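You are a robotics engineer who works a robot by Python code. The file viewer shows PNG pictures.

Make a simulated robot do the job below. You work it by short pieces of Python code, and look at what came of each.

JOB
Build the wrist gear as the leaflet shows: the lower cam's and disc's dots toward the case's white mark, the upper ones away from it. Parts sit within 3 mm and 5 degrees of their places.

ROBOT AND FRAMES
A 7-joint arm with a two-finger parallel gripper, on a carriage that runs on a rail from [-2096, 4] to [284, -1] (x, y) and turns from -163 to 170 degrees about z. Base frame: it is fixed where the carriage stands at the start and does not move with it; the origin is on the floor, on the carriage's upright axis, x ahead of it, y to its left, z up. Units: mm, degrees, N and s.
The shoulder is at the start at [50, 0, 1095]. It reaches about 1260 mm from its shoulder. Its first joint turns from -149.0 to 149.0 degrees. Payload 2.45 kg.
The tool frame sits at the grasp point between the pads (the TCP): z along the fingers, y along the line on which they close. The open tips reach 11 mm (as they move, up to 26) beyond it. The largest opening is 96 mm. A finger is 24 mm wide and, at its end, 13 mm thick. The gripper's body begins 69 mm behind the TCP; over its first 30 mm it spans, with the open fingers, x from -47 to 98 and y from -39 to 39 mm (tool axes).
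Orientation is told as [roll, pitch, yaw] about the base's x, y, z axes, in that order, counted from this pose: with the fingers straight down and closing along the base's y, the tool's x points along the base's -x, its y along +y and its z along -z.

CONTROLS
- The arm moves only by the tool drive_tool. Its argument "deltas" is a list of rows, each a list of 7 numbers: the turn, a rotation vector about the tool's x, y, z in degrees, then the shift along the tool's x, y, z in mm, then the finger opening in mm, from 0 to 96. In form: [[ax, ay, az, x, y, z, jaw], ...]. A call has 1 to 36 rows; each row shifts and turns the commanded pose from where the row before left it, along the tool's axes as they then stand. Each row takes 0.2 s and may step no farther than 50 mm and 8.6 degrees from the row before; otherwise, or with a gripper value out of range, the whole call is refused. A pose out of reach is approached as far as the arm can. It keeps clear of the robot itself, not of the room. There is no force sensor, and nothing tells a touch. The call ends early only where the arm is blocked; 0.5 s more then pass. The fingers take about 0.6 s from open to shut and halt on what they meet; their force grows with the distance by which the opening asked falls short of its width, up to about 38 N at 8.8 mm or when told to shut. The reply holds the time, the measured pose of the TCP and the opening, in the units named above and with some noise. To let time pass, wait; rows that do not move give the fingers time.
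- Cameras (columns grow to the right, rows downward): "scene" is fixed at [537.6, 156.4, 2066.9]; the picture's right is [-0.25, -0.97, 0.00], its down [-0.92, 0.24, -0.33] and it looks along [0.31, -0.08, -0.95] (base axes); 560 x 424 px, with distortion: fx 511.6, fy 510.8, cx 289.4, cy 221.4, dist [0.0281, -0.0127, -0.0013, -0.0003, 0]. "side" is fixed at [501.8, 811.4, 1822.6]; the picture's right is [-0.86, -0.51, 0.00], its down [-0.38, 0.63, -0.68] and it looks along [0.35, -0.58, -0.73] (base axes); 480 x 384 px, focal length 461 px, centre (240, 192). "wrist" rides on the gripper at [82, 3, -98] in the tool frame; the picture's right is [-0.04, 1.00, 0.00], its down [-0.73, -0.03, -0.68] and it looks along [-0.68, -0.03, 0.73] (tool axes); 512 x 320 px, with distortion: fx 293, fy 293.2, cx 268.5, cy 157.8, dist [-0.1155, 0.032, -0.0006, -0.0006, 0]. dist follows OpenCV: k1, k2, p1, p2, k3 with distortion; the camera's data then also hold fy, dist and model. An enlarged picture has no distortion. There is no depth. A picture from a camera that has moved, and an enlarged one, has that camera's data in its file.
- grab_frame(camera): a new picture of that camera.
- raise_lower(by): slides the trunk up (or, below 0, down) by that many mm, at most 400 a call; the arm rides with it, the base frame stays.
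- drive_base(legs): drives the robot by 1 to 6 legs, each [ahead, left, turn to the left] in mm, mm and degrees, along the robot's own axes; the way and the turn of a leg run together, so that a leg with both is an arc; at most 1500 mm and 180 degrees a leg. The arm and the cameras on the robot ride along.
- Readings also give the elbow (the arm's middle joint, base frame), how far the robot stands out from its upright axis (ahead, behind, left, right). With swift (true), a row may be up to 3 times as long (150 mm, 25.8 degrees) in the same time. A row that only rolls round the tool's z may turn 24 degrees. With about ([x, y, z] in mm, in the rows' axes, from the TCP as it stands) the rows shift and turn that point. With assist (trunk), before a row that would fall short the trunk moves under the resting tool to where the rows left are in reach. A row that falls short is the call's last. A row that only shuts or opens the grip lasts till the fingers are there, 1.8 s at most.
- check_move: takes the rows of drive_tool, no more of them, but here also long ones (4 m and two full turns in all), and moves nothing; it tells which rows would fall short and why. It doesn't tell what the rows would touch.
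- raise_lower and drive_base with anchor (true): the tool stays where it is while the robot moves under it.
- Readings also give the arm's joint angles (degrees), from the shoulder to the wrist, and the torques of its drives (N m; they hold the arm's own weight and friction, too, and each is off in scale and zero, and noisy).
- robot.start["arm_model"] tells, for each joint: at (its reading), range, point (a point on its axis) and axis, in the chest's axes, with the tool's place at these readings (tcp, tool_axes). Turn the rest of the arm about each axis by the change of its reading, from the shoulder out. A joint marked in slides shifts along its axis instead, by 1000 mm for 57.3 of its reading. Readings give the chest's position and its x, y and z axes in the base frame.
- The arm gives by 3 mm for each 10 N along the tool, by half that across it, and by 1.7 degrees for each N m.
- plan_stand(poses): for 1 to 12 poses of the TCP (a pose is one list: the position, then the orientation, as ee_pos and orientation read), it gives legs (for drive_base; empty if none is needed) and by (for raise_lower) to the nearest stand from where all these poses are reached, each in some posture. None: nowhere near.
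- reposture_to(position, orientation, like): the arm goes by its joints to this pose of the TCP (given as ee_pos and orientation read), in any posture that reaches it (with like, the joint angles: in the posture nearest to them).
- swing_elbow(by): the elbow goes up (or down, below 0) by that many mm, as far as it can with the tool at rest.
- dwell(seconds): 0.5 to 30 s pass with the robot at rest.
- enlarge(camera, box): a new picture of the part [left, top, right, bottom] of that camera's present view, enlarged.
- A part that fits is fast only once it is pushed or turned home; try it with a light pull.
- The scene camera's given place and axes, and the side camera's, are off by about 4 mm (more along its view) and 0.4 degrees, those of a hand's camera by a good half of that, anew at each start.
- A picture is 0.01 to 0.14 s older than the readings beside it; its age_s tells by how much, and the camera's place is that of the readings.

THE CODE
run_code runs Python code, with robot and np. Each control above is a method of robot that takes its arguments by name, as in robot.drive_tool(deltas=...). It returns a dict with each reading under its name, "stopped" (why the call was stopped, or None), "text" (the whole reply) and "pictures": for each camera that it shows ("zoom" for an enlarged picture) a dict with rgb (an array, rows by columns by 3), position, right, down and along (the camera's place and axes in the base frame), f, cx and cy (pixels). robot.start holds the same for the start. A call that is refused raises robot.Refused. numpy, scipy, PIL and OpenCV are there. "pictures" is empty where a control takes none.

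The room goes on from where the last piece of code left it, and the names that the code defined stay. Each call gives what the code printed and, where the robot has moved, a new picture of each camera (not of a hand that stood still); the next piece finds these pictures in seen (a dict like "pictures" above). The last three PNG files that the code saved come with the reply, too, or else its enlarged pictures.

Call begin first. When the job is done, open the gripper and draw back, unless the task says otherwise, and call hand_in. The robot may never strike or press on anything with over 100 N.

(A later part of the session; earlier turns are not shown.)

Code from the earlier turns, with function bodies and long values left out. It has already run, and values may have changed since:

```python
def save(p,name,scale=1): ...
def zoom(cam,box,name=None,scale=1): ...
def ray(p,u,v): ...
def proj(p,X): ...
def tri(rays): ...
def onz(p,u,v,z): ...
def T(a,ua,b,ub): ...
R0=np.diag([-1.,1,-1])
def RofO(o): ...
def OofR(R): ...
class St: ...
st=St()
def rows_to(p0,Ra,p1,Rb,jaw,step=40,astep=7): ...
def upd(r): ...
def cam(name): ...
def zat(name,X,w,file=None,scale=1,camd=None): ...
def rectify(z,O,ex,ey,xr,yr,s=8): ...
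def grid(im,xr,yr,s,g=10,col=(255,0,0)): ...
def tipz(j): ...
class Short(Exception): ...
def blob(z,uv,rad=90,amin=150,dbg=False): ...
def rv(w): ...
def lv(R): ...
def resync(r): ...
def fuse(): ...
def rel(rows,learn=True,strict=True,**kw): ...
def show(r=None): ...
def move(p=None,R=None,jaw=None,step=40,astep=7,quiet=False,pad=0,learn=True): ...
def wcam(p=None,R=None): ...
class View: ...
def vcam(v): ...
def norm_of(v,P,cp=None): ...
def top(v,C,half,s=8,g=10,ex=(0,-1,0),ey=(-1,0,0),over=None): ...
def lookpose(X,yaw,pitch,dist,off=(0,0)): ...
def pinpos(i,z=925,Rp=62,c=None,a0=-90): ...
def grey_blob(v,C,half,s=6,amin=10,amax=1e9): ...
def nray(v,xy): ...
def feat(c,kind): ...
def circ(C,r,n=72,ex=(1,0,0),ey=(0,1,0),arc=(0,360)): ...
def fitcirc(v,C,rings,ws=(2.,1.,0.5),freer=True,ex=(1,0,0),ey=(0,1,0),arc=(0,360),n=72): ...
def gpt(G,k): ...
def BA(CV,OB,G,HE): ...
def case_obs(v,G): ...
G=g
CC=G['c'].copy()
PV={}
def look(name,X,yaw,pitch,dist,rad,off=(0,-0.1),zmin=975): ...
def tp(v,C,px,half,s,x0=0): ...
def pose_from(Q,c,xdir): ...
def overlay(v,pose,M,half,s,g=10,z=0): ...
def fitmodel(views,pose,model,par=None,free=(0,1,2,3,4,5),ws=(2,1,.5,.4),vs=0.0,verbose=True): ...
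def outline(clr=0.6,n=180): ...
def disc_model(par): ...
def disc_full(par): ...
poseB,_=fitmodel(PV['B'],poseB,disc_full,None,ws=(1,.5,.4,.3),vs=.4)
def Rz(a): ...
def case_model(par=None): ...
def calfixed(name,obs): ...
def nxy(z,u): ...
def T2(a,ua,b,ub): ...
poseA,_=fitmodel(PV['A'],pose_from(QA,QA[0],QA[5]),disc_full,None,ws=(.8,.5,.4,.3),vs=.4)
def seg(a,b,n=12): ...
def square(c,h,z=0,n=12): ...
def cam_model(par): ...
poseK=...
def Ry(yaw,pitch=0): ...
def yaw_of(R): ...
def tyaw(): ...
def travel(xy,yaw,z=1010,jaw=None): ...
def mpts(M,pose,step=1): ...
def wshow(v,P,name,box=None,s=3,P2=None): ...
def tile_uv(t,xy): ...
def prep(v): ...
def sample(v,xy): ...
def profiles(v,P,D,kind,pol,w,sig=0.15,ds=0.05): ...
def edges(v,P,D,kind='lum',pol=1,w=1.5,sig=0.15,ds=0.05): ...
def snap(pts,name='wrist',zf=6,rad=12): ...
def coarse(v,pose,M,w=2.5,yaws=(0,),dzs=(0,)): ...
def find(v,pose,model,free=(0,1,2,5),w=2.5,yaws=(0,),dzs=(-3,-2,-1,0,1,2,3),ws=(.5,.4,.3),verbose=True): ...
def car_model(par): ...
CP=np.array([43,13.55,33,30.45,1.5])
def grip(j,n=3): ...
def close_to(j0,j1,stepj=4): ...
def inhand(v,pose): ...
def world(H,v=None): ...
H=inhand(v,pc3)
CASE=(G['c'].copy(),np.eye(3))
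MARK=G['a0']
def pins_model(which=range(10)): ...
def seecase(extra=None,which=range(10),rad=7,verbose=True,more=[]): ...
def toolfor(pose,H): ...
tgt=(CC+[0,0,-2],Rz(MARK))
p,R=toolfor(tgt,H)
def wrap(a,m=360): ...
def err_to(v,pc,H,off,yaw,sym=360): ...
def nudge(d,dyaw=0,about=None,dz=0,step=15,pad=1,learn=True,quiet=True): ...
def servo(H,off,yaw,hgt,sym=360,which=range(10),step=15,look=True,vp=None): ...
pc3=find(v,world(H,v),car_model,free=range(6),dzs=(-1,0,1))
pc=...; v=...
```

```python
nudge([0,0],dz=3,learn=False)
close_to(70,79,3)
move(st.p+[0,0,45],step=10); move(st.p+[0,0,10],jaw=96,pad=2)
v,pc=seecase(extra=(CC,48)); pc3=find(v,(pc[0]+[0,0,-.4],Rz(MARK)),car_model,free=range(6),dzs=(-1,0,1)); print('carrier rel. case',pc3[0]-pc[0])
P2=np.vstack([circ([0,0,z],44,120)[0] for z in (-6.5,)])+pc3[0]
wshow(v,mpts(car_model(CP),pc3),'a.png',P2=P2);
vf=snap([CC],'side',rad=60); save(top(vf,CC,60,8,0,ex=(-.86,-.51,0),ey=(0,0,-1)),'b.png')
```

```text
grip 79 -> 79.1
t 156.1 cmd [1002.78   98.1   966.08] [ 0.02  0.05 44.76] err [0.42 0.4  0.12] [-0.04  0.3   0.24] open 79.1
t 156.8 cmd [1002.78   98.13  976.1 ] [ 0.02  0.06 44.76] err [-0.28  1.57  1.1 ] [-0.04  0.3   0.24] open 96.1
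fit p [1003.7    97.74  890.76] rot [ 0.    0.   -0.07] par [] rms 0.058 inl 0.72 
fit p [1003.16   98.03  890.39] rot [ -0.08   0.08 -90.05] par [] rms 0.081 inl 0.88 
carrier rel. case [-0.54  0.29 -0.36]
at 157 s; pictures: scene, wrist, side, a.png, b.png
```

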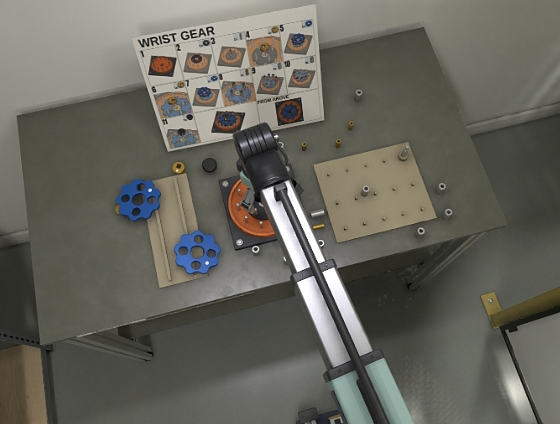

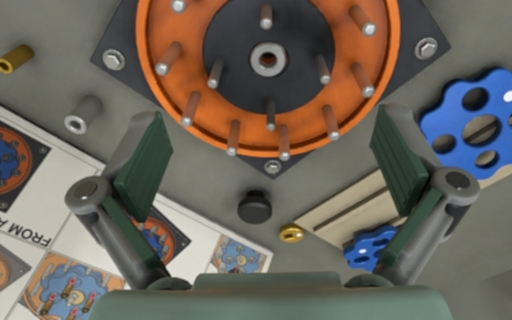

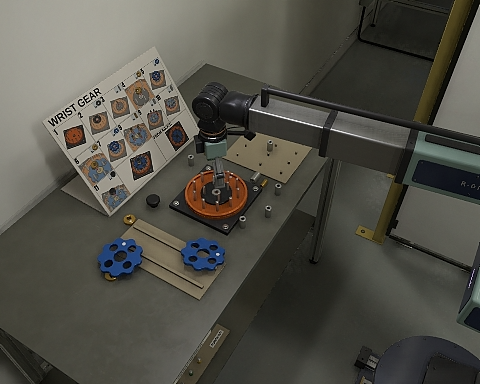

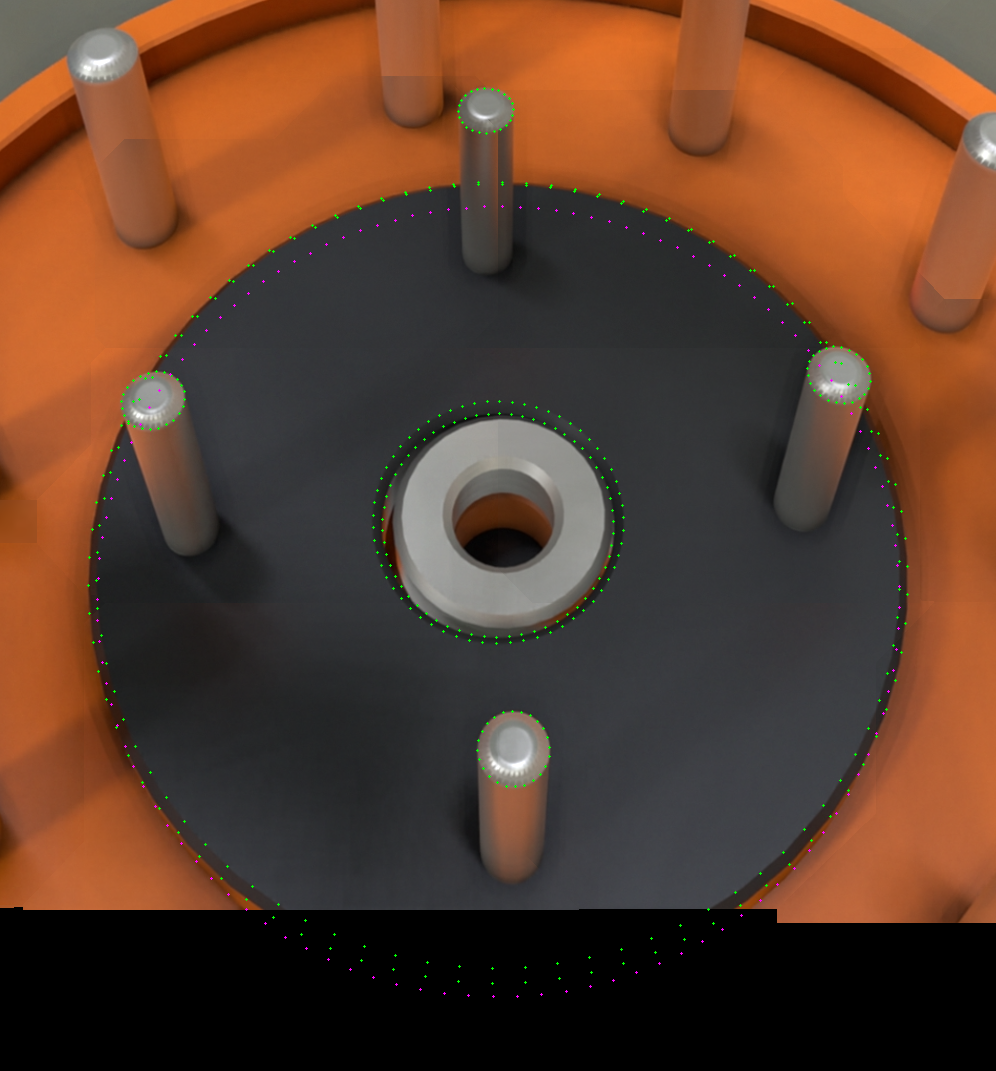

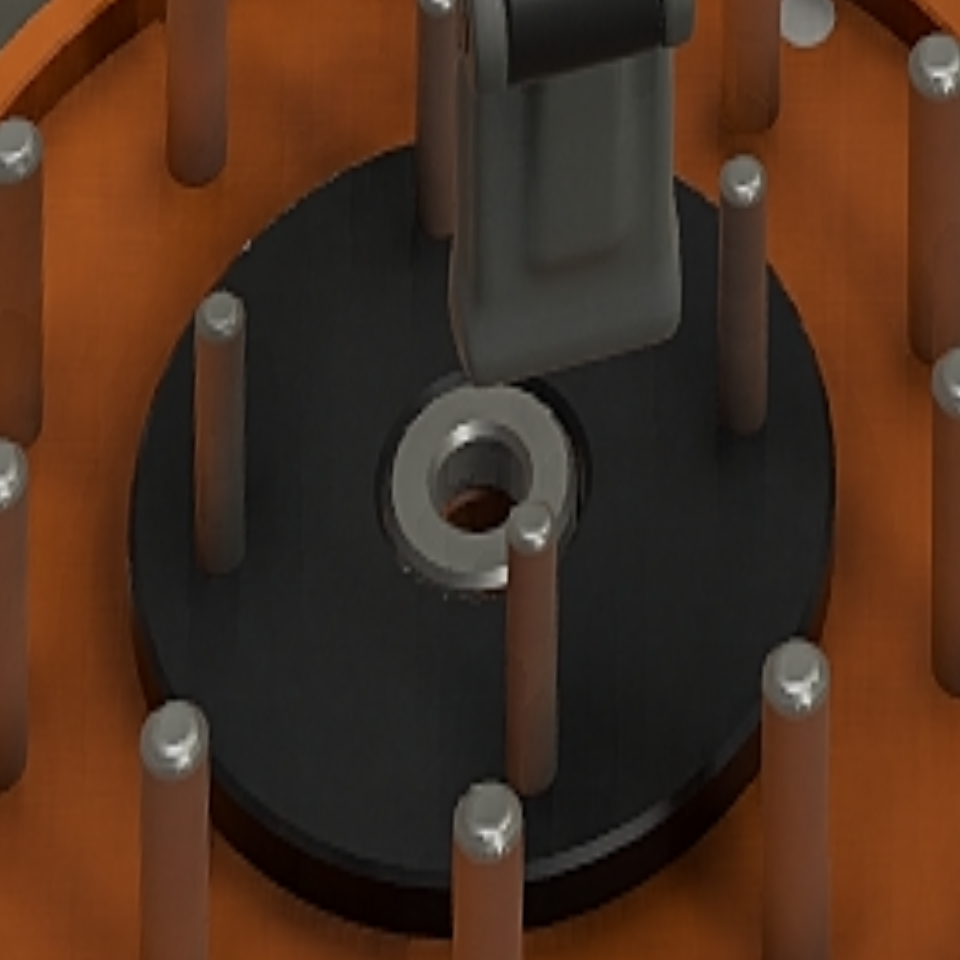

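```python
def shaft_model(par):
    r0,r1,c,hs,hb=par if len(par) else SP
    return [(*circ([0,0,0],r0,30),'lum',0),(*circ([0,0,-c],r1,40),'lum',0),(*square((0,0),5,-hs),'lum',0)]
def shaft_draw(hs=15.5,hb=45,L=60):
    P=[circ([0,0,0],3,20)[0],circ([0,0,-1.5],4.5,30)[0],square((0,0),5,-hs,6)[0],square((0,0),5,-hb,6)[0],circ([0,0,-L+1],5,30)[0]]
    return np.vstack(P)
SP=np.array([3,4.5,1.5,15.5,45])
poseS,par=fitmodel(PV['shaft'],(np.array([1041.6,-283.2,924.5]),np.eye(3)),shaft_model,SP,free=(0,1,2),ws=(1,.6,.4,.3),vs=.5)
travel(poseS[0][:2],0,1010,jaw=40)
move([*poseS[0][:2],950],pad=1)
v=snap([poseS[0]-[0,0,20]],rad=30)
ps=find(v,poseS,shaft_model,free=(0,1),w=2)
wshow(v,shaft_draw()+ps[0],'a.png');
```

```text
fit p [1041.76 -283.03  924.3 ] rot [0. 0. 0.] par [3.51e+00 4.53e+00 1.01e+00 1.44e+01 2.16e+09] rms 0.101 inl 0.89 [-0.44  0.25  0.18  0.27 -0.34 -0.09  0.14  0.07 -0.09]
t 160.2 cmd [1041.86 -283.04 1009.98] [0.   0.   0.01] err [ 1.84 -0.46  0.12] [0.2  0.1  0.09] open 39.6
t 161.3 cmd [1041.81 -283.04  950.01] [0.   0.   0.01] err [ 1.09 -0.46  0.39] [0.1  0.1  0.09] open 39.6
fit p [1042.4  -281.87  924.3 ] rot [0. 0. 0.] par [] rms 0.112 inl 0.89
at 161 s; pictures: scene, wrist, side, a.png
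```

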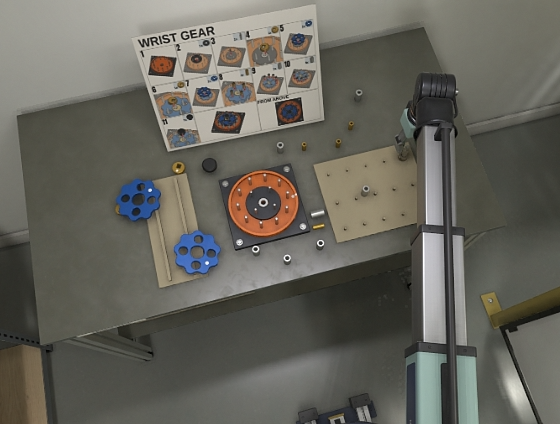

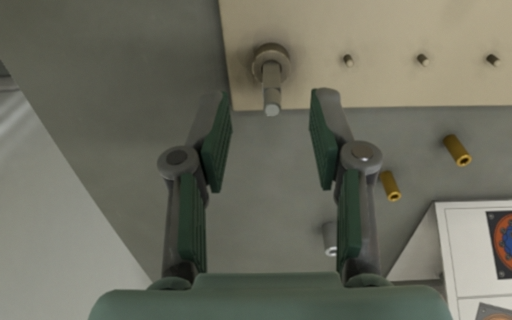

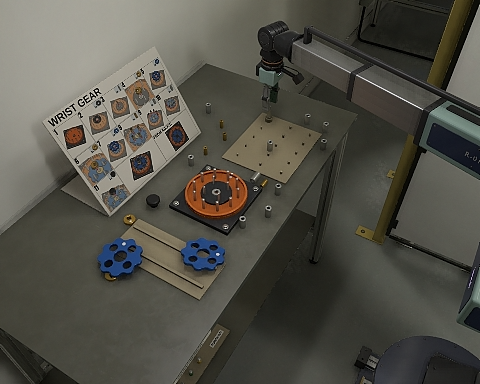

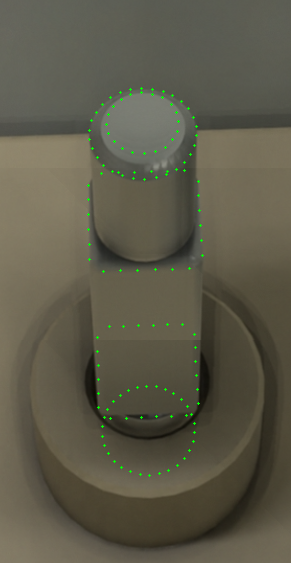

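```python
SP=np.array([3.3,4.5,1.2,14.8,45])
move([*ps[0][:2],916],jaw=24,step=12,pad=2)
v=snap([poseS[0]-[0,0,20]],rad=30); ps=find(v,ps,shaft_model,free=(0,1),w=2); d=ps[0]-st.p; print(d)
if np.hypot(*d[:2])>.3: nudge(d)
close_to(24,2,3)
v=snap([poseS[0]-[0,0,20]],rad=30); ps=find(v,ps,shaft_model,free=(0,1),w=2); H=inhand(v,ps); print(H[0])
move(st.p+[0,0,22],step=6); move(st.p+[0,0,30],step=20,pad=1)
v=snap([world(H)[0]-[0,0,28]],rad=36); ps=find(v,world(H,v),shaft_model,free=(0,1),w=1.5); print(inhand(v,ps)[0])
im=wshow(v,shaft_draw(15,44.5)@ps[1].T+ps[0],None); save(im,'a.png',1.6)
vf=snap([ps[0]-[0,0,30]],'side',rad=40); save(top(vf,ps[0]-[0,0,30],40,10,0,ex=(-.86,-.51,0),ey=(0,0,-1),over=shaft_draw(15,44.5)@ps[1].T+ps[0]),'b.png')
```

```text
t 162.6 cmd [1042.45 -281.87  916.05] [-0.    0.    0.02] err [ 1.05 -0.33  1.35] [0.1  0.1  0.08] open 23.8
fit p [1042.84 -281.86  924.3 ] rot [0. 0. 0.] par [] rms 0.086 inl 0.81 
[0.39 0.01 8.25]
grip 2 -> 9.8
fit p [1042.83 -282.01  924.3 ] rot [0. 0. 0.] par [] rms 0.097 inl 0.81 
[ 0.09 -0.13 -8.17]
t 166.9 cmd [1042.92 -281.87  938.13] [-0.01  0.01  0.02] err [0.18 0.07 0.27] [0.11 0.09 0.08] open 9.8
t 167.8 cmd [1042.93 -281.87  968.14] [-0.01  0.01  0.03] err [ 0.07 -0.03  0.46] [0.11 0.09 0.07] open 9.8
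fit p [1042.8  -282.25  976.31] rot [0. 0. 0.] par [] rms 0.114 inl 0.81 
[ 0.15 -0.37 -8.17]
at 168 s; pictures: scene, wrist, side, a.png, b.png
```

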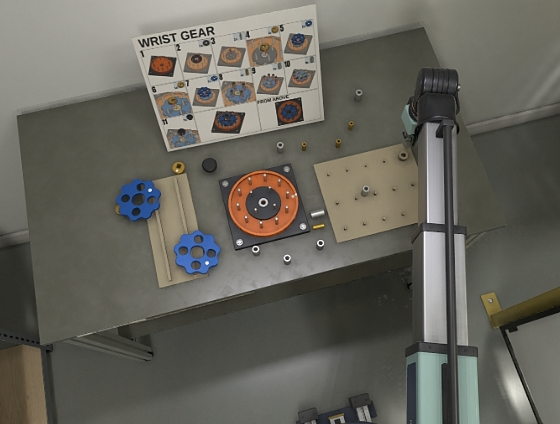

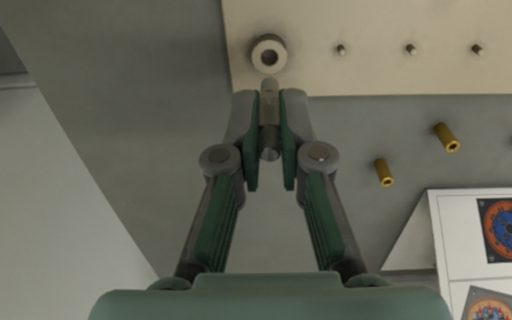

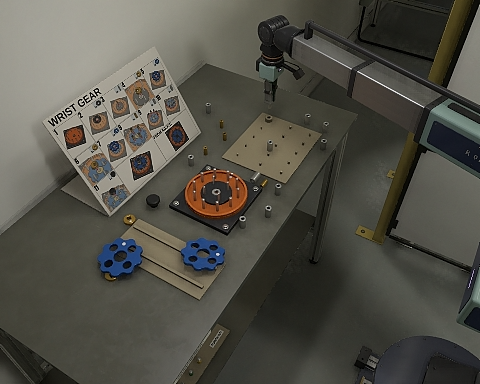

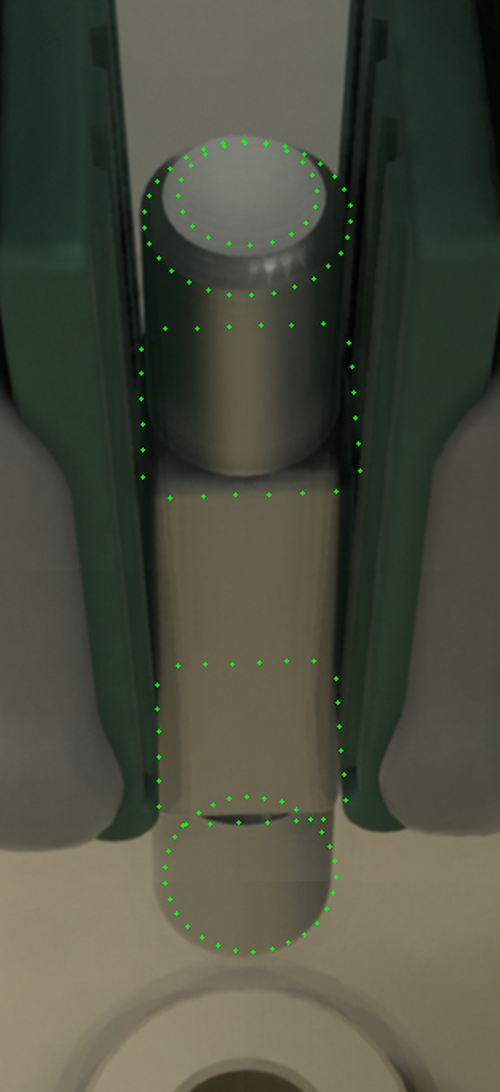

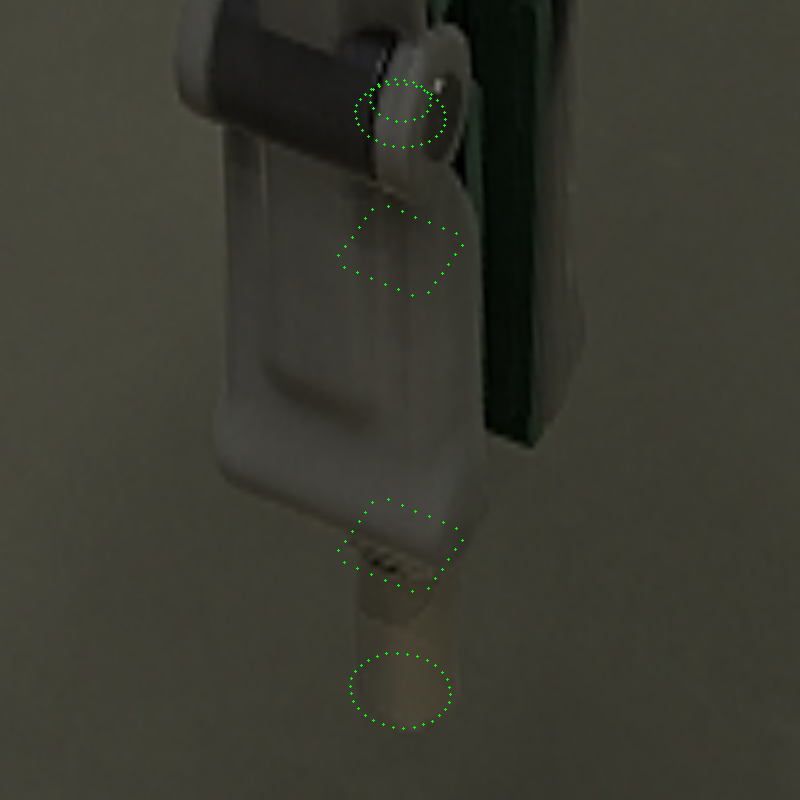

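```python
def seecase(extra=None,which=range(10),rad=7,verbose=True,more=[],contact=False):
    pts=[pinpos(i,G['zp'],G['Rp'],G['c'],G['a0']) for i in which]
    v=snap(pts+list(more),rad=rad)
    if extra is not None:
        v2=snap([extra[0]],rad=extra[1]); v.tiles=v.tiles[:-1]+v2.tiles
    g=(CASE[0]-(st.mp-st.p)*(1 if np.linalg.norm(st.mp-st.p)>2.5 else .5),CASE[1])
    pc=find(v,g,pins_model(which),dzs=(-1.5,0,1.5),w=2.5,ws=(.8,.5,.35),verbose=verbose)
    return v,pc
H=(np.array([0.1,-0.05,51.8]),R0.T.copy())
tgt=(CC+[0,0,-16],Rz(MARK+90)); p,R=toolfor(tgt,H); print(p,OofR(R))
travel(p[:2],OofR(R)[2],1015)
move(p+[0,0,32],pad=1)
servo(H,[0,0,-16],MARK+90,19,90)
servo(H,[0,0,-16],MARK+90,18,90)
v,pc=seecase(extra=(CC+[0,0,10],20)); print(err_to(v,pc,H,[0,0,-16],MARK+90,90)[:2])
w=world(H,v); im=wshow(v,np.vstack([circ(pc[0],6.5,40)[0],circ(pc[0],11,40)[0]]),None,P2=(shaft_draw(15,44.5)+[0,0,60])@w[1].T+w[0]); save(im,'a.png',2)
```

```text
[1003.72   98.34  927.27] [ 0.    0.   -0.18]
t 171.3 cmd [1003.77   98.32 1015.05] [-0.    0.   -0.17] err [ 0.53 -1.62  2.65] [0.1  0.1  0.17] open 9.8
t 172.3 cmd [1003.76   98.34  959.31] [-0.    0.   -0.16] err [ 1.64 -0.64  1.59] [0.1  0.1  0.26] open 9.8
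err [ -0.76   0.89 -33.98] yaw -0.16 q 0.60
err [ -0.03  -0.4  -18.87] yaw -0.16 q 0.61
fit p [1002.88   98.45  890.4 ] rot [0.   0.   0.06] par [] rms 0.071 inl 0.61 
(array([ -0.04,  -0.41, -17.46]), np.float64(-0.15549179468462881))
at 175 s; pictures: scene, wrist, side, a.png
```

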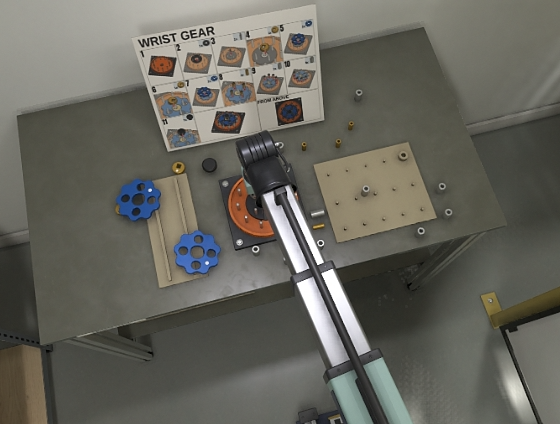

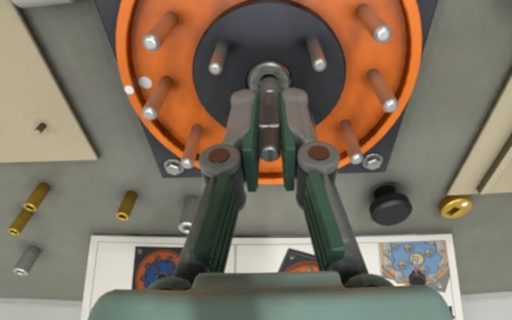

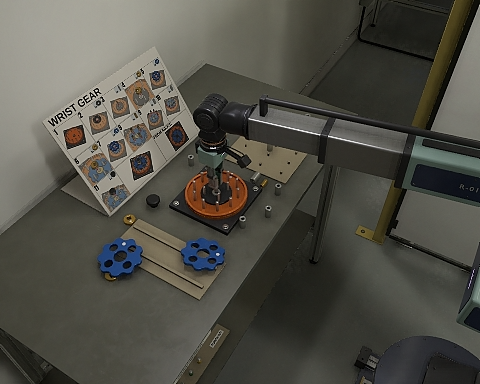

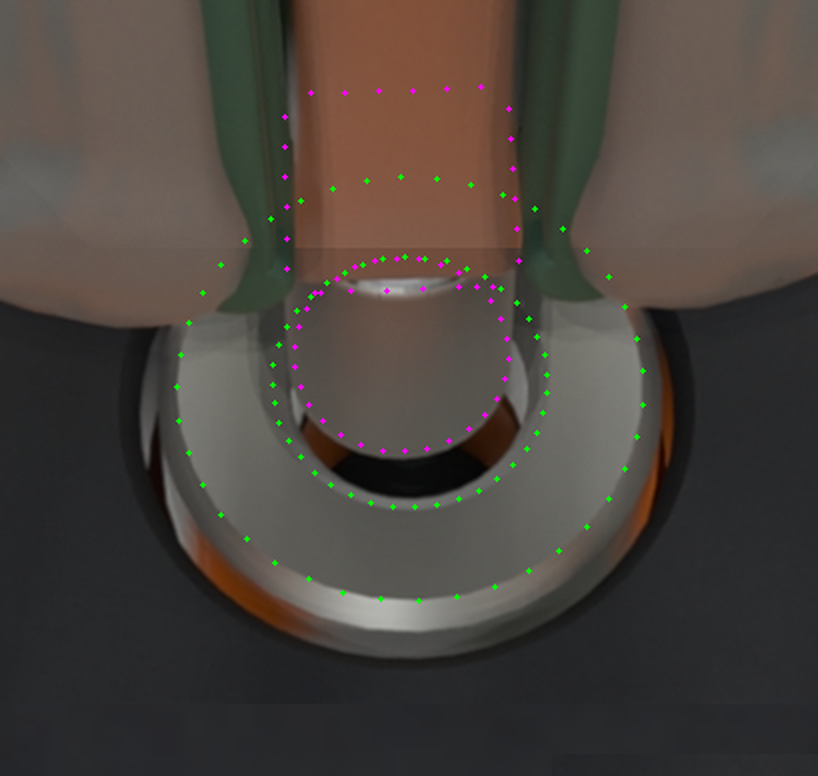

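```python
servo(H,[0,0,-16],MARK+90,12,90,step=2,vp=(v,pc))
v,pc,e=servo(H,[0,0,-16],MARK+90,None,90)
if e[2]>-13.5:
    servo(H,[0,0,-16],MARK+90,2,90,step=3,vp=(v,pc))
    for i in range(3):
        v,pc,e=servo(H,[0,0,-16],MARK+90,None,90); show()
        nudge([0,0],dz=-1.3,learn=False)
    v,pc,e=servo(H,[0,0,-16],MARK+90,None,90); show()
v=snap([world(H)[0]+[0,0,35]],rad=36); w=world(H,v); ps=find(v,(w[0]+[0,0,60],w[1]),shaft_model,free=(0,1),w=1.5); print(inhand(v,ps)[0])
im=wshow(v,shaft_draw(15,44.5)@ps[1].T+ps[0],None); save(im,'a.png',1.6)
```

```text
err [ -0.04  -0.41 -17.46] yaw -0.16 q 0.61
err [ -0.25  -0.2  -12.11] yaw -0.18 q 0.60
err [ -0.25  -0.2  -12.11] yaw -0.18 q 0.60
err [-0.13 -0.07 -2.64] yaw -0.15 q 0.62
t 177.6 cmd [1002.94   98.21  928.19] [ 0.    0.02 -0.13] err [ 0.56 -0.31  2.01] [-0.   -0.12  0.23] open 9.8
err [-0.08 -0.07 -0.55] yaw -0.15 q 0.67
t 178.2 cmd [1002.94   98.21  926.89] [ 0.    0.02 -0.13] err [0.96 0.99 0.81] [-0.   -0.12  0.23] open 9.8
err [-0.07 -0.06  0.38] yaw -0.15 q 0.68
t 178.7 cmd [1002.94   98.21  925.59] [ 0.    0.02 -0.13] err [ 1.06 -0.71  1.21] [-0.   -0.12  0.23] open 9.8
err [-0.1  -0.06  0.63] yaw -0.15 q 0.67
t 179.1 cmd [1002.94   98.21  924.29] [ 0.    0.02 -0.13] err [ 1.06 -0.71  2.31] [-0.   -0.22  0.23] open 9.8
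fit p [1002.89   98.1   932.49] rot [ 0.   -0.15  0.04] par [] rms 0.102 inl 0.82 
[ 0.03 -0.11 -8.2 ]
at 179 s; pictures: scene, wrist, side, a.png
```

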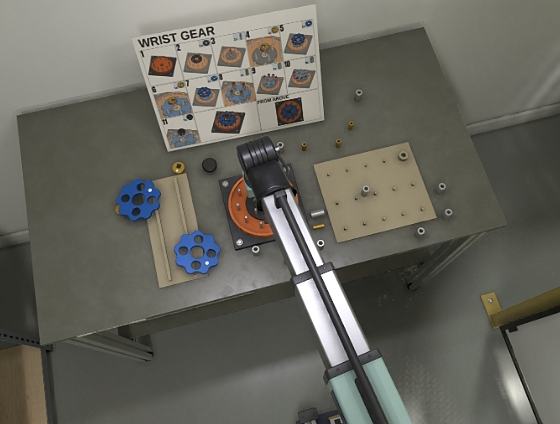

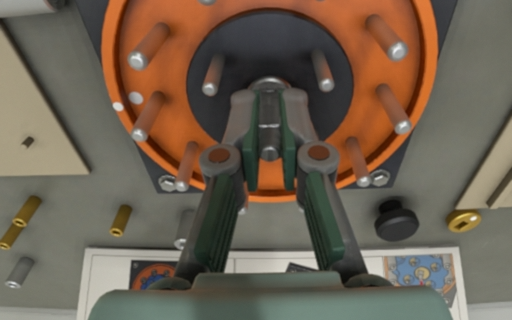

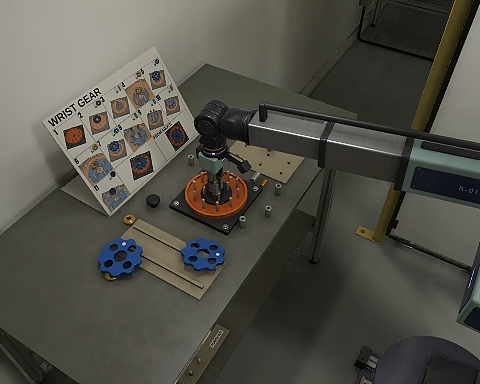

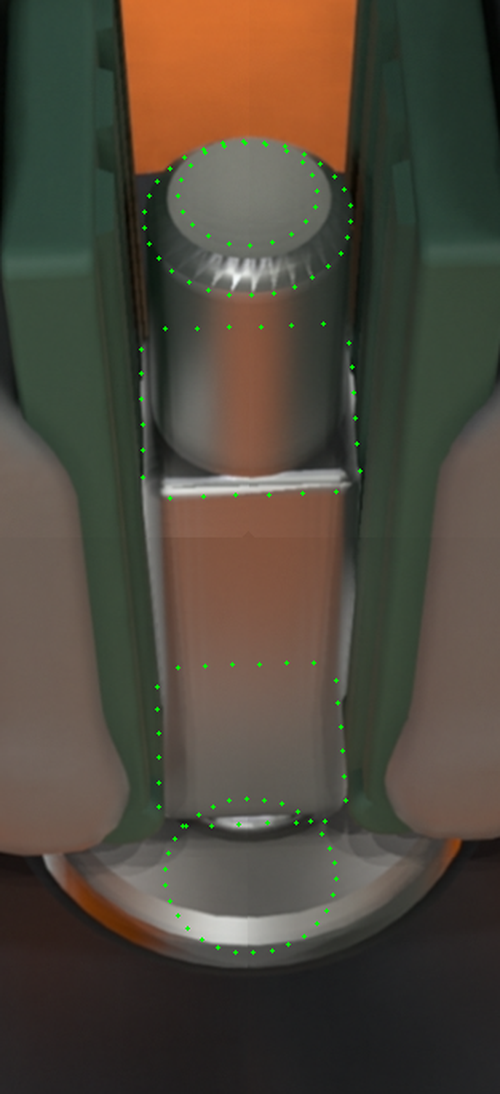

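```python
nudge([0,0],dz=1.5,learn=False); close_to(8,22,3)
move(st.p+[0,0,45],step=10); move(st.p+[-25,0,0],jaw=70,pad=2)
v,pc=seecase(extra=(CC+[0,0,25],28)); ps=find(v,(pc[0]+[0,0,43.5],np.eye(3)),shaft_model,free=(0,1),w=1.5); print(ps[0]-pc[0])
im=wshow(v,shaft_draw(15,44.5)@ps[1].T+ps[0],None); save(im,'a.png',1.6)
KP=np.array([15,4,6.32,9.5,3.03])
travel(poseK[0][:2],0,1010,jaw=46)
move([*poseK[0][:2],915],pad=1)
v=snap([poseK[0]],rad=24); pk=find(v,poseK,cam_model); save(wshow(v,mpts(cam_model(KP),pk),None),'b.png',1.6)
```

```text
grip 22 -> 21.7
t 183.1 cmd [1002.99   98.17  970.84] [ 0.    0.01 -0.12] err [ 0.31 -0.17 -1.04] [-0.   -0.21  0.22] open 21.7
t 184.1 cmd [978.02  98.18 970.86] [ 0.    0.01 -0.11] err [0.08 0.02 0.64] [-0.   -0.21  0.21] open 69.9
fit p [1003.43   97.84  891.19] rot [0.   0.   0.05] par [] rms 0.067 inl 0.78 
fit p [1003.65   97.89  934.69] rot [0. 0. 0.] par [] rms 0.098 inl 0.87 
[ 0.22  0.05 43.5 ]
t 186.9 cmd [1161.    285.67 1010.08] [ 0. -0. -0.] err [ 1.6  -0.17  2.12] [-0.1 -0.2  0.1] open 45.8
t 188.2 cmd [1160.99  285.68  915.04] [ 0.   -0.01  0.  ] err [ 0.61 -1.28  1.46] [-0.   -0.19  0.1 ] open 45.8
fit p [1161.08  284.85  868.18] rot [  0.     0.   150.12] par [] rms 0.062 inl 0.98
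at 188 s; pictures: scene, wrist, side, a.png, b.png
```

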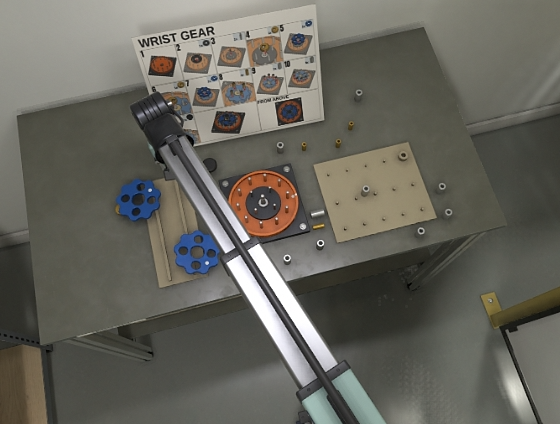

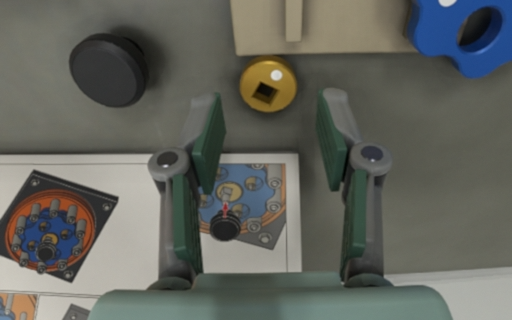

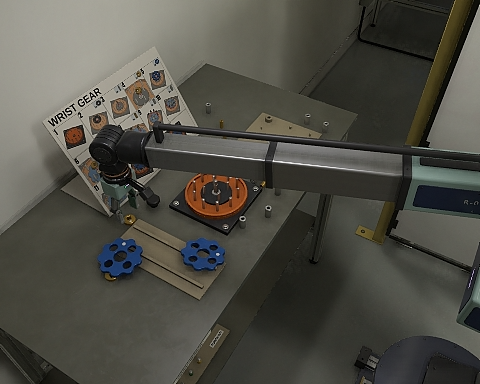

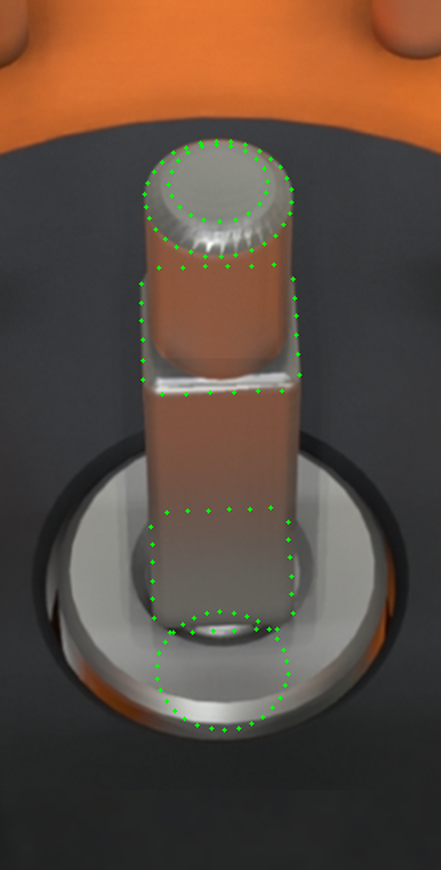

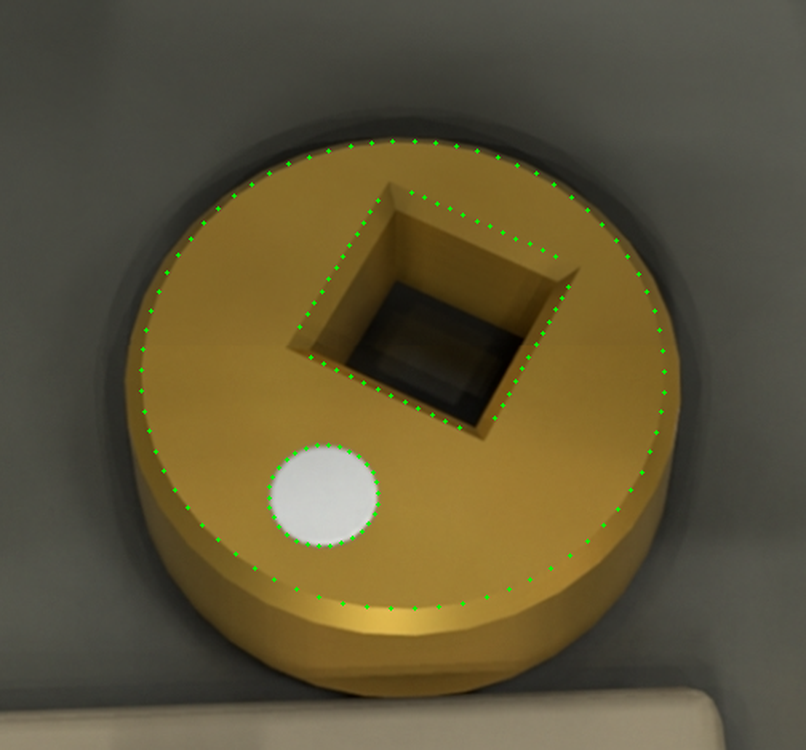

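```python
def depth_scan(v,pose,P,D,zs,kind='lum'):
    out=[]
    for z in zs:
        t,g,bad=profiles(v,(P+[0,0,z])@pose[1].T+pose[0],D@pose[1].T,kind,0,0.3,0.12); out.append(g[:,len(t)//2].mean())
    out=np.array(out); i=[k for k in range(1,len(zs)-1) if out[k]>out[k-1] and out[k]>=out[k+1]]; i=sorted(i,key=lambda k:-out[k])[:3]
    return [(round(float(zs[k]),2),round(float(out[k]),2)) for k in i]
P,D=seg((-4-5.32,-2,0),(-4-5.32,-5,0)); print('cam',depth_scan(v,pk,*seg((-9.32,3,0),(-9.32,-4,0)),np.arange(-12,-3,.1)))
vb=PV['B'][1]; pb=find(vb,poseB,disc_full,free=range(6),dzs=(-1,0,1)); print('disc',depth_scan(vb,pb,*circ([0,0,0],16.53,30,arc=(120,190)),np.arange(-12,-3,.1),'blue'))
vb=PV['A'][1]; pb=find(vb,poseA,disc_full,free=range(6),dzs=(-1,0,1)); print('disc',depth_scan(vb,pb,*circ([0,0,0],16.53,30,arc=(20,80)),np.arange(-12,-3,.1),'blue'))
```

```text
cam [(-9.0, 1.75), (-8.1, 0.3), (-10.4, 0.19)]
fit p [923.9  281.11 880.28] rot [ -10.78    5.49 -152.8 ] par [] rms 0.073 inl 0.94 
disc [(-8.9, 1.12), (-10.2, 0.07), (-10.7, 0.07)]
fit p [1095.32  395.94  880.81] rot [ -1.24  -2.19 -64.9 ] par [] rms 0.071 inl 0.91 
disc [(-8.8, 1.91), (-7.2, 0.07), (-6.2, 0.06)]
at 188 s; pictures: none, as the robot has not moved
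```

```python
def findcam(guess,free=(0,1,2,5),yaws=(0,),verbose=True,w=2.5):
    v=snap([guess[0]],rad=22); return v,find(v,guess,cam_model,free=free,yaws=yaws,verbose=verbose,w=w)
move(pk[0]+[2,0,24],step=8,pad=1)
v,pk=findcam(pk); move(pk[0]+[2,0,17],step=4,pad=1)
v,pk=findcam(pk); print(inhand(v,pk)[0])
close_to(46,26,3)
v,pk=findcam(pk); H=inhand(v,pk); print(H[0]); z0=st.p[2]
move(st.p+[0,0,3],pad=1); move(st.p+[11,0,0],step=6,pad=1)
v,pk=findcam(world(H),free=range(6)); print(inhand(v,pk)[0])
save(wshow(v,mpts(cam_model(KP),pk),None,box=[-.25,-.45,.25,.05]),'b.png',1.2)
```

```text
t 189.2 cmd [1163.06  284.86  892.24] [ 0.   -0.01  0.  ] err [-0.56 -0.46  1.36] [-0.   -0.19  0.1 ] open 45.8
fit p [1161.4   284.6   868.25] rot [  0.     0.   150.34] par [] rms 0.077 inl 0.93 
t 190.0 cmd [1163.4   284.59  885.34] [ 0.01 -0.01  0.01] err [ 0.6  -0.59  1.26] [-0.01 -0.19  0.09] open 45.8
fit p [1160.9   284.54  868.11] rot [  0.     0.   150.26] par [] rms 0.076 inl 0.96 
[ 2.56 -0.05 17.22]
grip 26 -> 32.1
fit p [1161.06  284.51  868.43] rot [  0.     0.   150.28] par [] rms 0.075 inl 0.94 
[ 2.4  -0.07 16.94]
t 192.8 cmd [1163.39  284.61  888.42] [ 0.01 -0.02  0.01] err [-0.09  0.39  0.88] [-0.01 -0.18  0.09] open 32.1
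t 193.9 cmd [1174.41  284.63  888.47] [ 0.02 -0.01  0.01] err [0.09 0.07 1.03] [-0.02 -0.19  0.09] open 32.1
fit p [1172.31  284.56  871.13] rot [ -0.36   0.26 150.21] par [] rms 0.073 inl 0.99 
[ 2.15 -0.06 17.33]
at 194 s; pictures: scene, wrist, side, b.png
```

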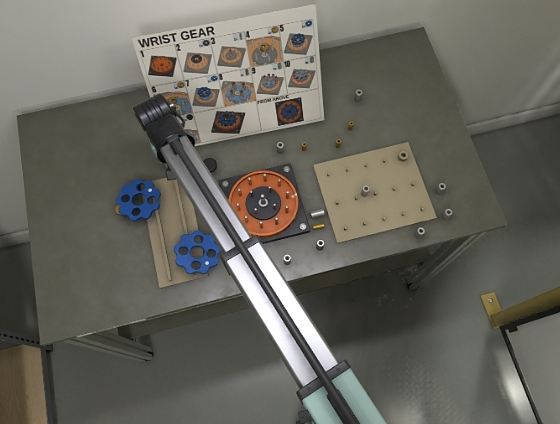

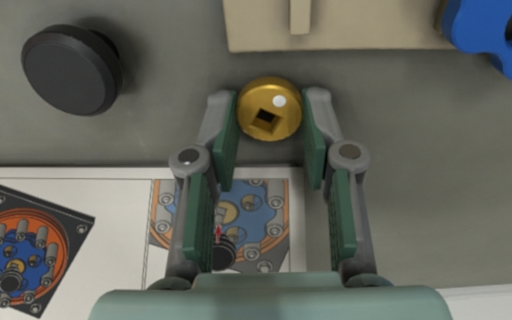

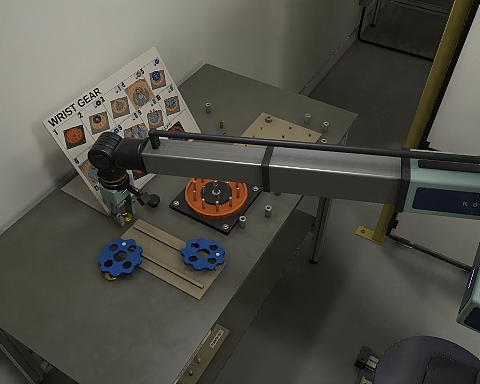

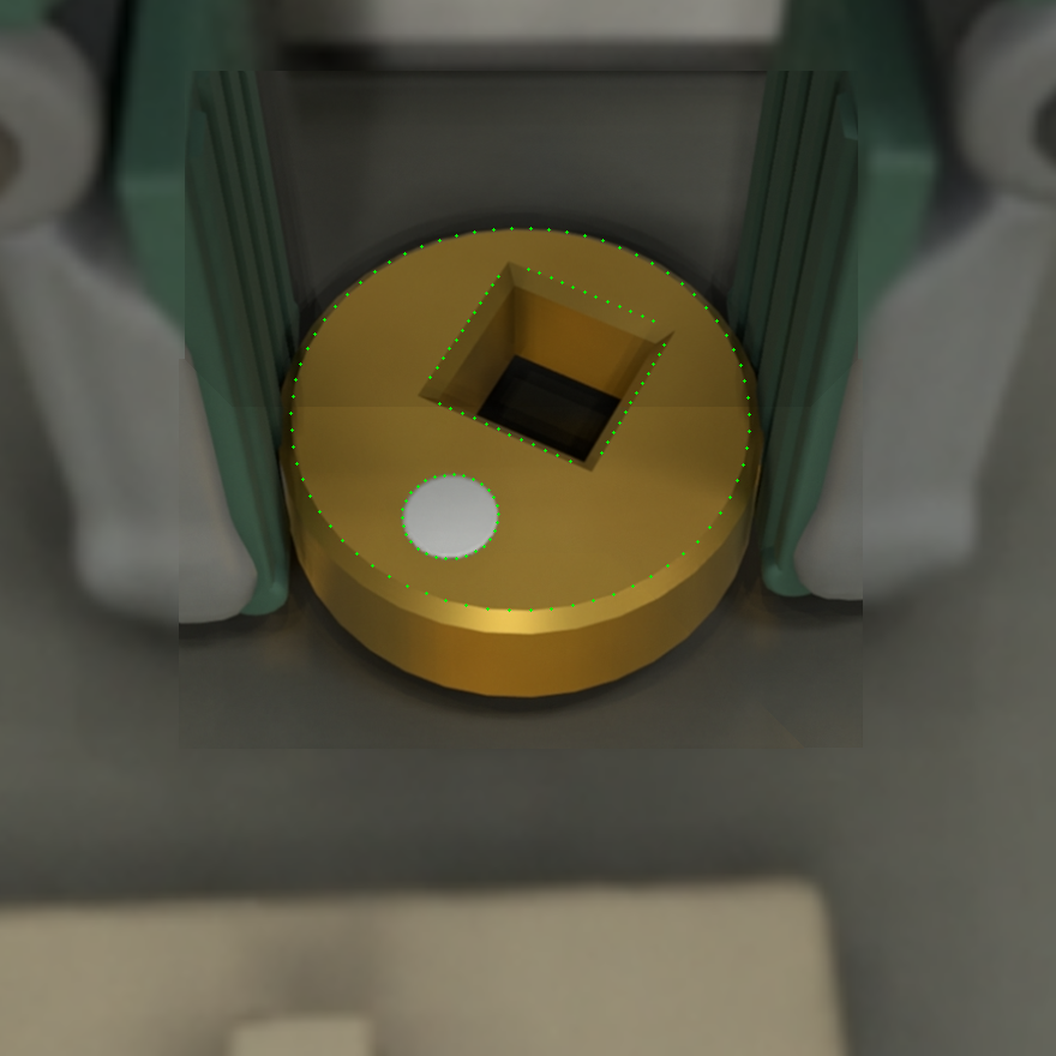

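```python
move([st.p[0],st.p[1],z0],pad=1,learn=False); close_to(30,43,3)
move(st.p+[0,0,14],pad=1); v,pk=findcam((world(H)[0]-[0,0,14],pk[1]))
pk=(pk[0],Rz(yaw_of(pk[1])))
move(pk[0]+[0,0,31],Ry(yaw_of(pk[1])-180),pad=1); st.yaw=tyaw()
v,pk=findcam(pk); move(pk[0]+[0,0,17.2],Ry(yaw_of(pk[1])-180),step=5,pad=1)
v,pk=findcam(pk); print(inhand(v,pk)[0])
close_to(43,23,3)
v,pk=findcam(pk); H=inhand(v,pk); print(H[0])
move(st.p+[0,0,30],step=10,pad=1)
v,pk=findcam(world(H),free=range(6)); H=inhand(v,pk); print(H[0],OofR(H[1].T))
save(wshow(v,mpts(cam_model(KP),pk),None,box=[-.25,-.45,.25,.05]),'b.png',1.2)
```

```text
t 194.5 cmd [1174.41  284.63  885.38] [ 0.02 -0.01  0.01] err [-0.01  0.97  2.42] [-0.02 -0.19  0.09] open 32.1
grip 43 -> 42.9
t 196.9 cmd [1174.42  284.67  899.54] [ 0.02 -0.02  0.01] err [-0.02 -0.47  0.56] [-0.02 -0.18  0.09] open 42.9
fit p [1172.56  285.56  869.58] rot [ -0.36   0.26 150.08] par [] rms 0.074 inl 0.99 
t 198.5 cmd [1172.64  285.56  900.61] [  0.     0.   -29.93] err [ 0.86  0.34 -0.71] [-0.02 -0.22 -0.07] open 42.9
fit p [1172.28  284.28  869.49] rot [  0.     0.   150.09] par [] rms 0.076 inl 0.99 
t 199.5 cmd [1172.33  284.28  886.7 ] [ -0.    -0.   -29.91] err [ 0.77 -1.18  0.1 ] [-0.01 -0.22 -0.09] open 42.9
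fit p [1172.3   284.92  868.46] rot [  0.     0.   150.18] par [] rms 0.079 inl 0.99 
[ 0.4   0.52 18.24]
grip 23 -> 31.7
fit p [1171.85  284.52  868.84] rot [  0.     0.   150.01] par [] rms 0.078 inl 0.99 
[ 0.65 -0.06 17.86]
t 202.8 cmd [1172.41  284.26  916.75] [  0.    -0.01 -29.92] err [-0.11  0.74  0.55] [-0.01 -0.21 -0.08] open 31.7
fit p [1171.96  284.47  898.68] rot [ -0.16   0.42 150.04] par [] rms 0.073 inl 0.99 
[ 0.54 -0.07 18.07] [ -0.08   0.27 179.98]
at 203 s; pictures: scene, wrist, side, b.png
```

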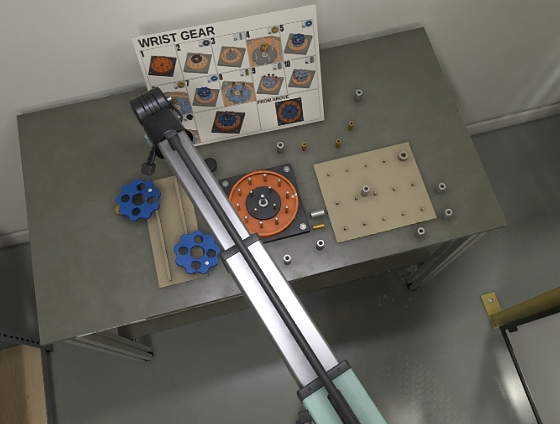

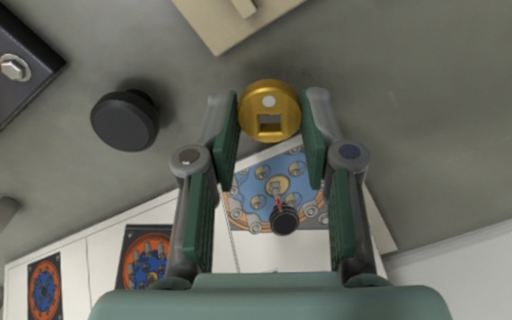

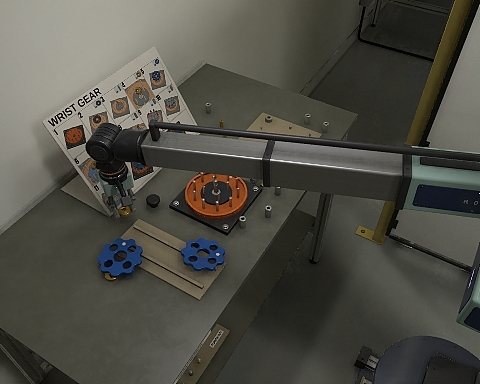

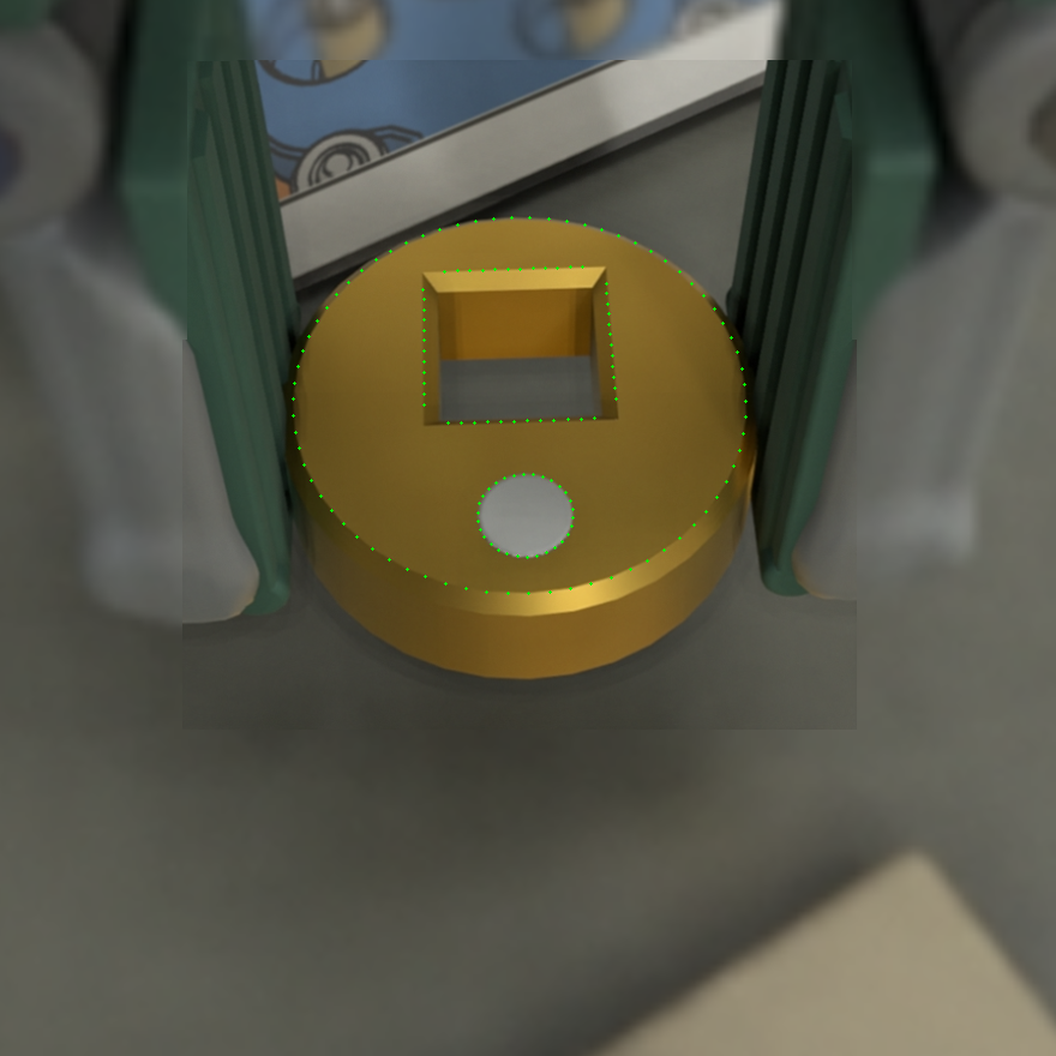

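```python
def ecc(a,z): return np.array([4*np.cos(np.radians(a)),4*np.sin(np.radians(a)),z])
OFK=ecc(MARK,10)
p,R=toolfor((CC+OFK,Rz(MARK)),H); print(p,OofR(R))
move([1150,270,1010],quiet=True)
travel(p[:2],OofR(R)[2],1015)
move(p+[0,0,55],pad=1)
servo(H,OFK,MARK,47)
servo(H,OFK,MARK,46)
v,pc=seecase(extra=(world(H)[0]-[0,0,5],24)); print(err_to(v,pc,H,OFK,MARK)[:2])
w=world(H,v); save(wshow(v,mpts(cam_model(KP),w),None,box=[-.25,-.5,.25,0.0],P2=shaft_draw(15,44.5)+pc[0]+[0,0,43.5]),'a.png',1.2)
```

```text
[1003.52   94.91  919.54] [-0.08  0.27 89.8 ]
t 208.7 cmd [1003.52   94.95 1015.03] [-0.   0.  89.8] err [0.58 0.25 0.77] [ 0.  -0.1 -0.1] open 31.7
t 209.7 cmd [1003.53   94.9   974.54] [-0.   0.  89.8] err [-0.33 -0.1   0.46] [ 0.  -0.2 -0.1] open 31.7
err [  0.2   -0.27 -55.49] yaw 0.11 q 0.63
err [ -0.59   0.01 -47.1 ] yaw 0.10 q 0.67
fit p [1003.56   97.92  891.37] rot [0.   0.   0.01] par [] rms 0.080 inl 0.73 
(array([  0.27,  -0.22, -45.6 ]), np.float64(0.0859761633431333))
at 212 s; pictures: scene, wrist, side, a.png
```

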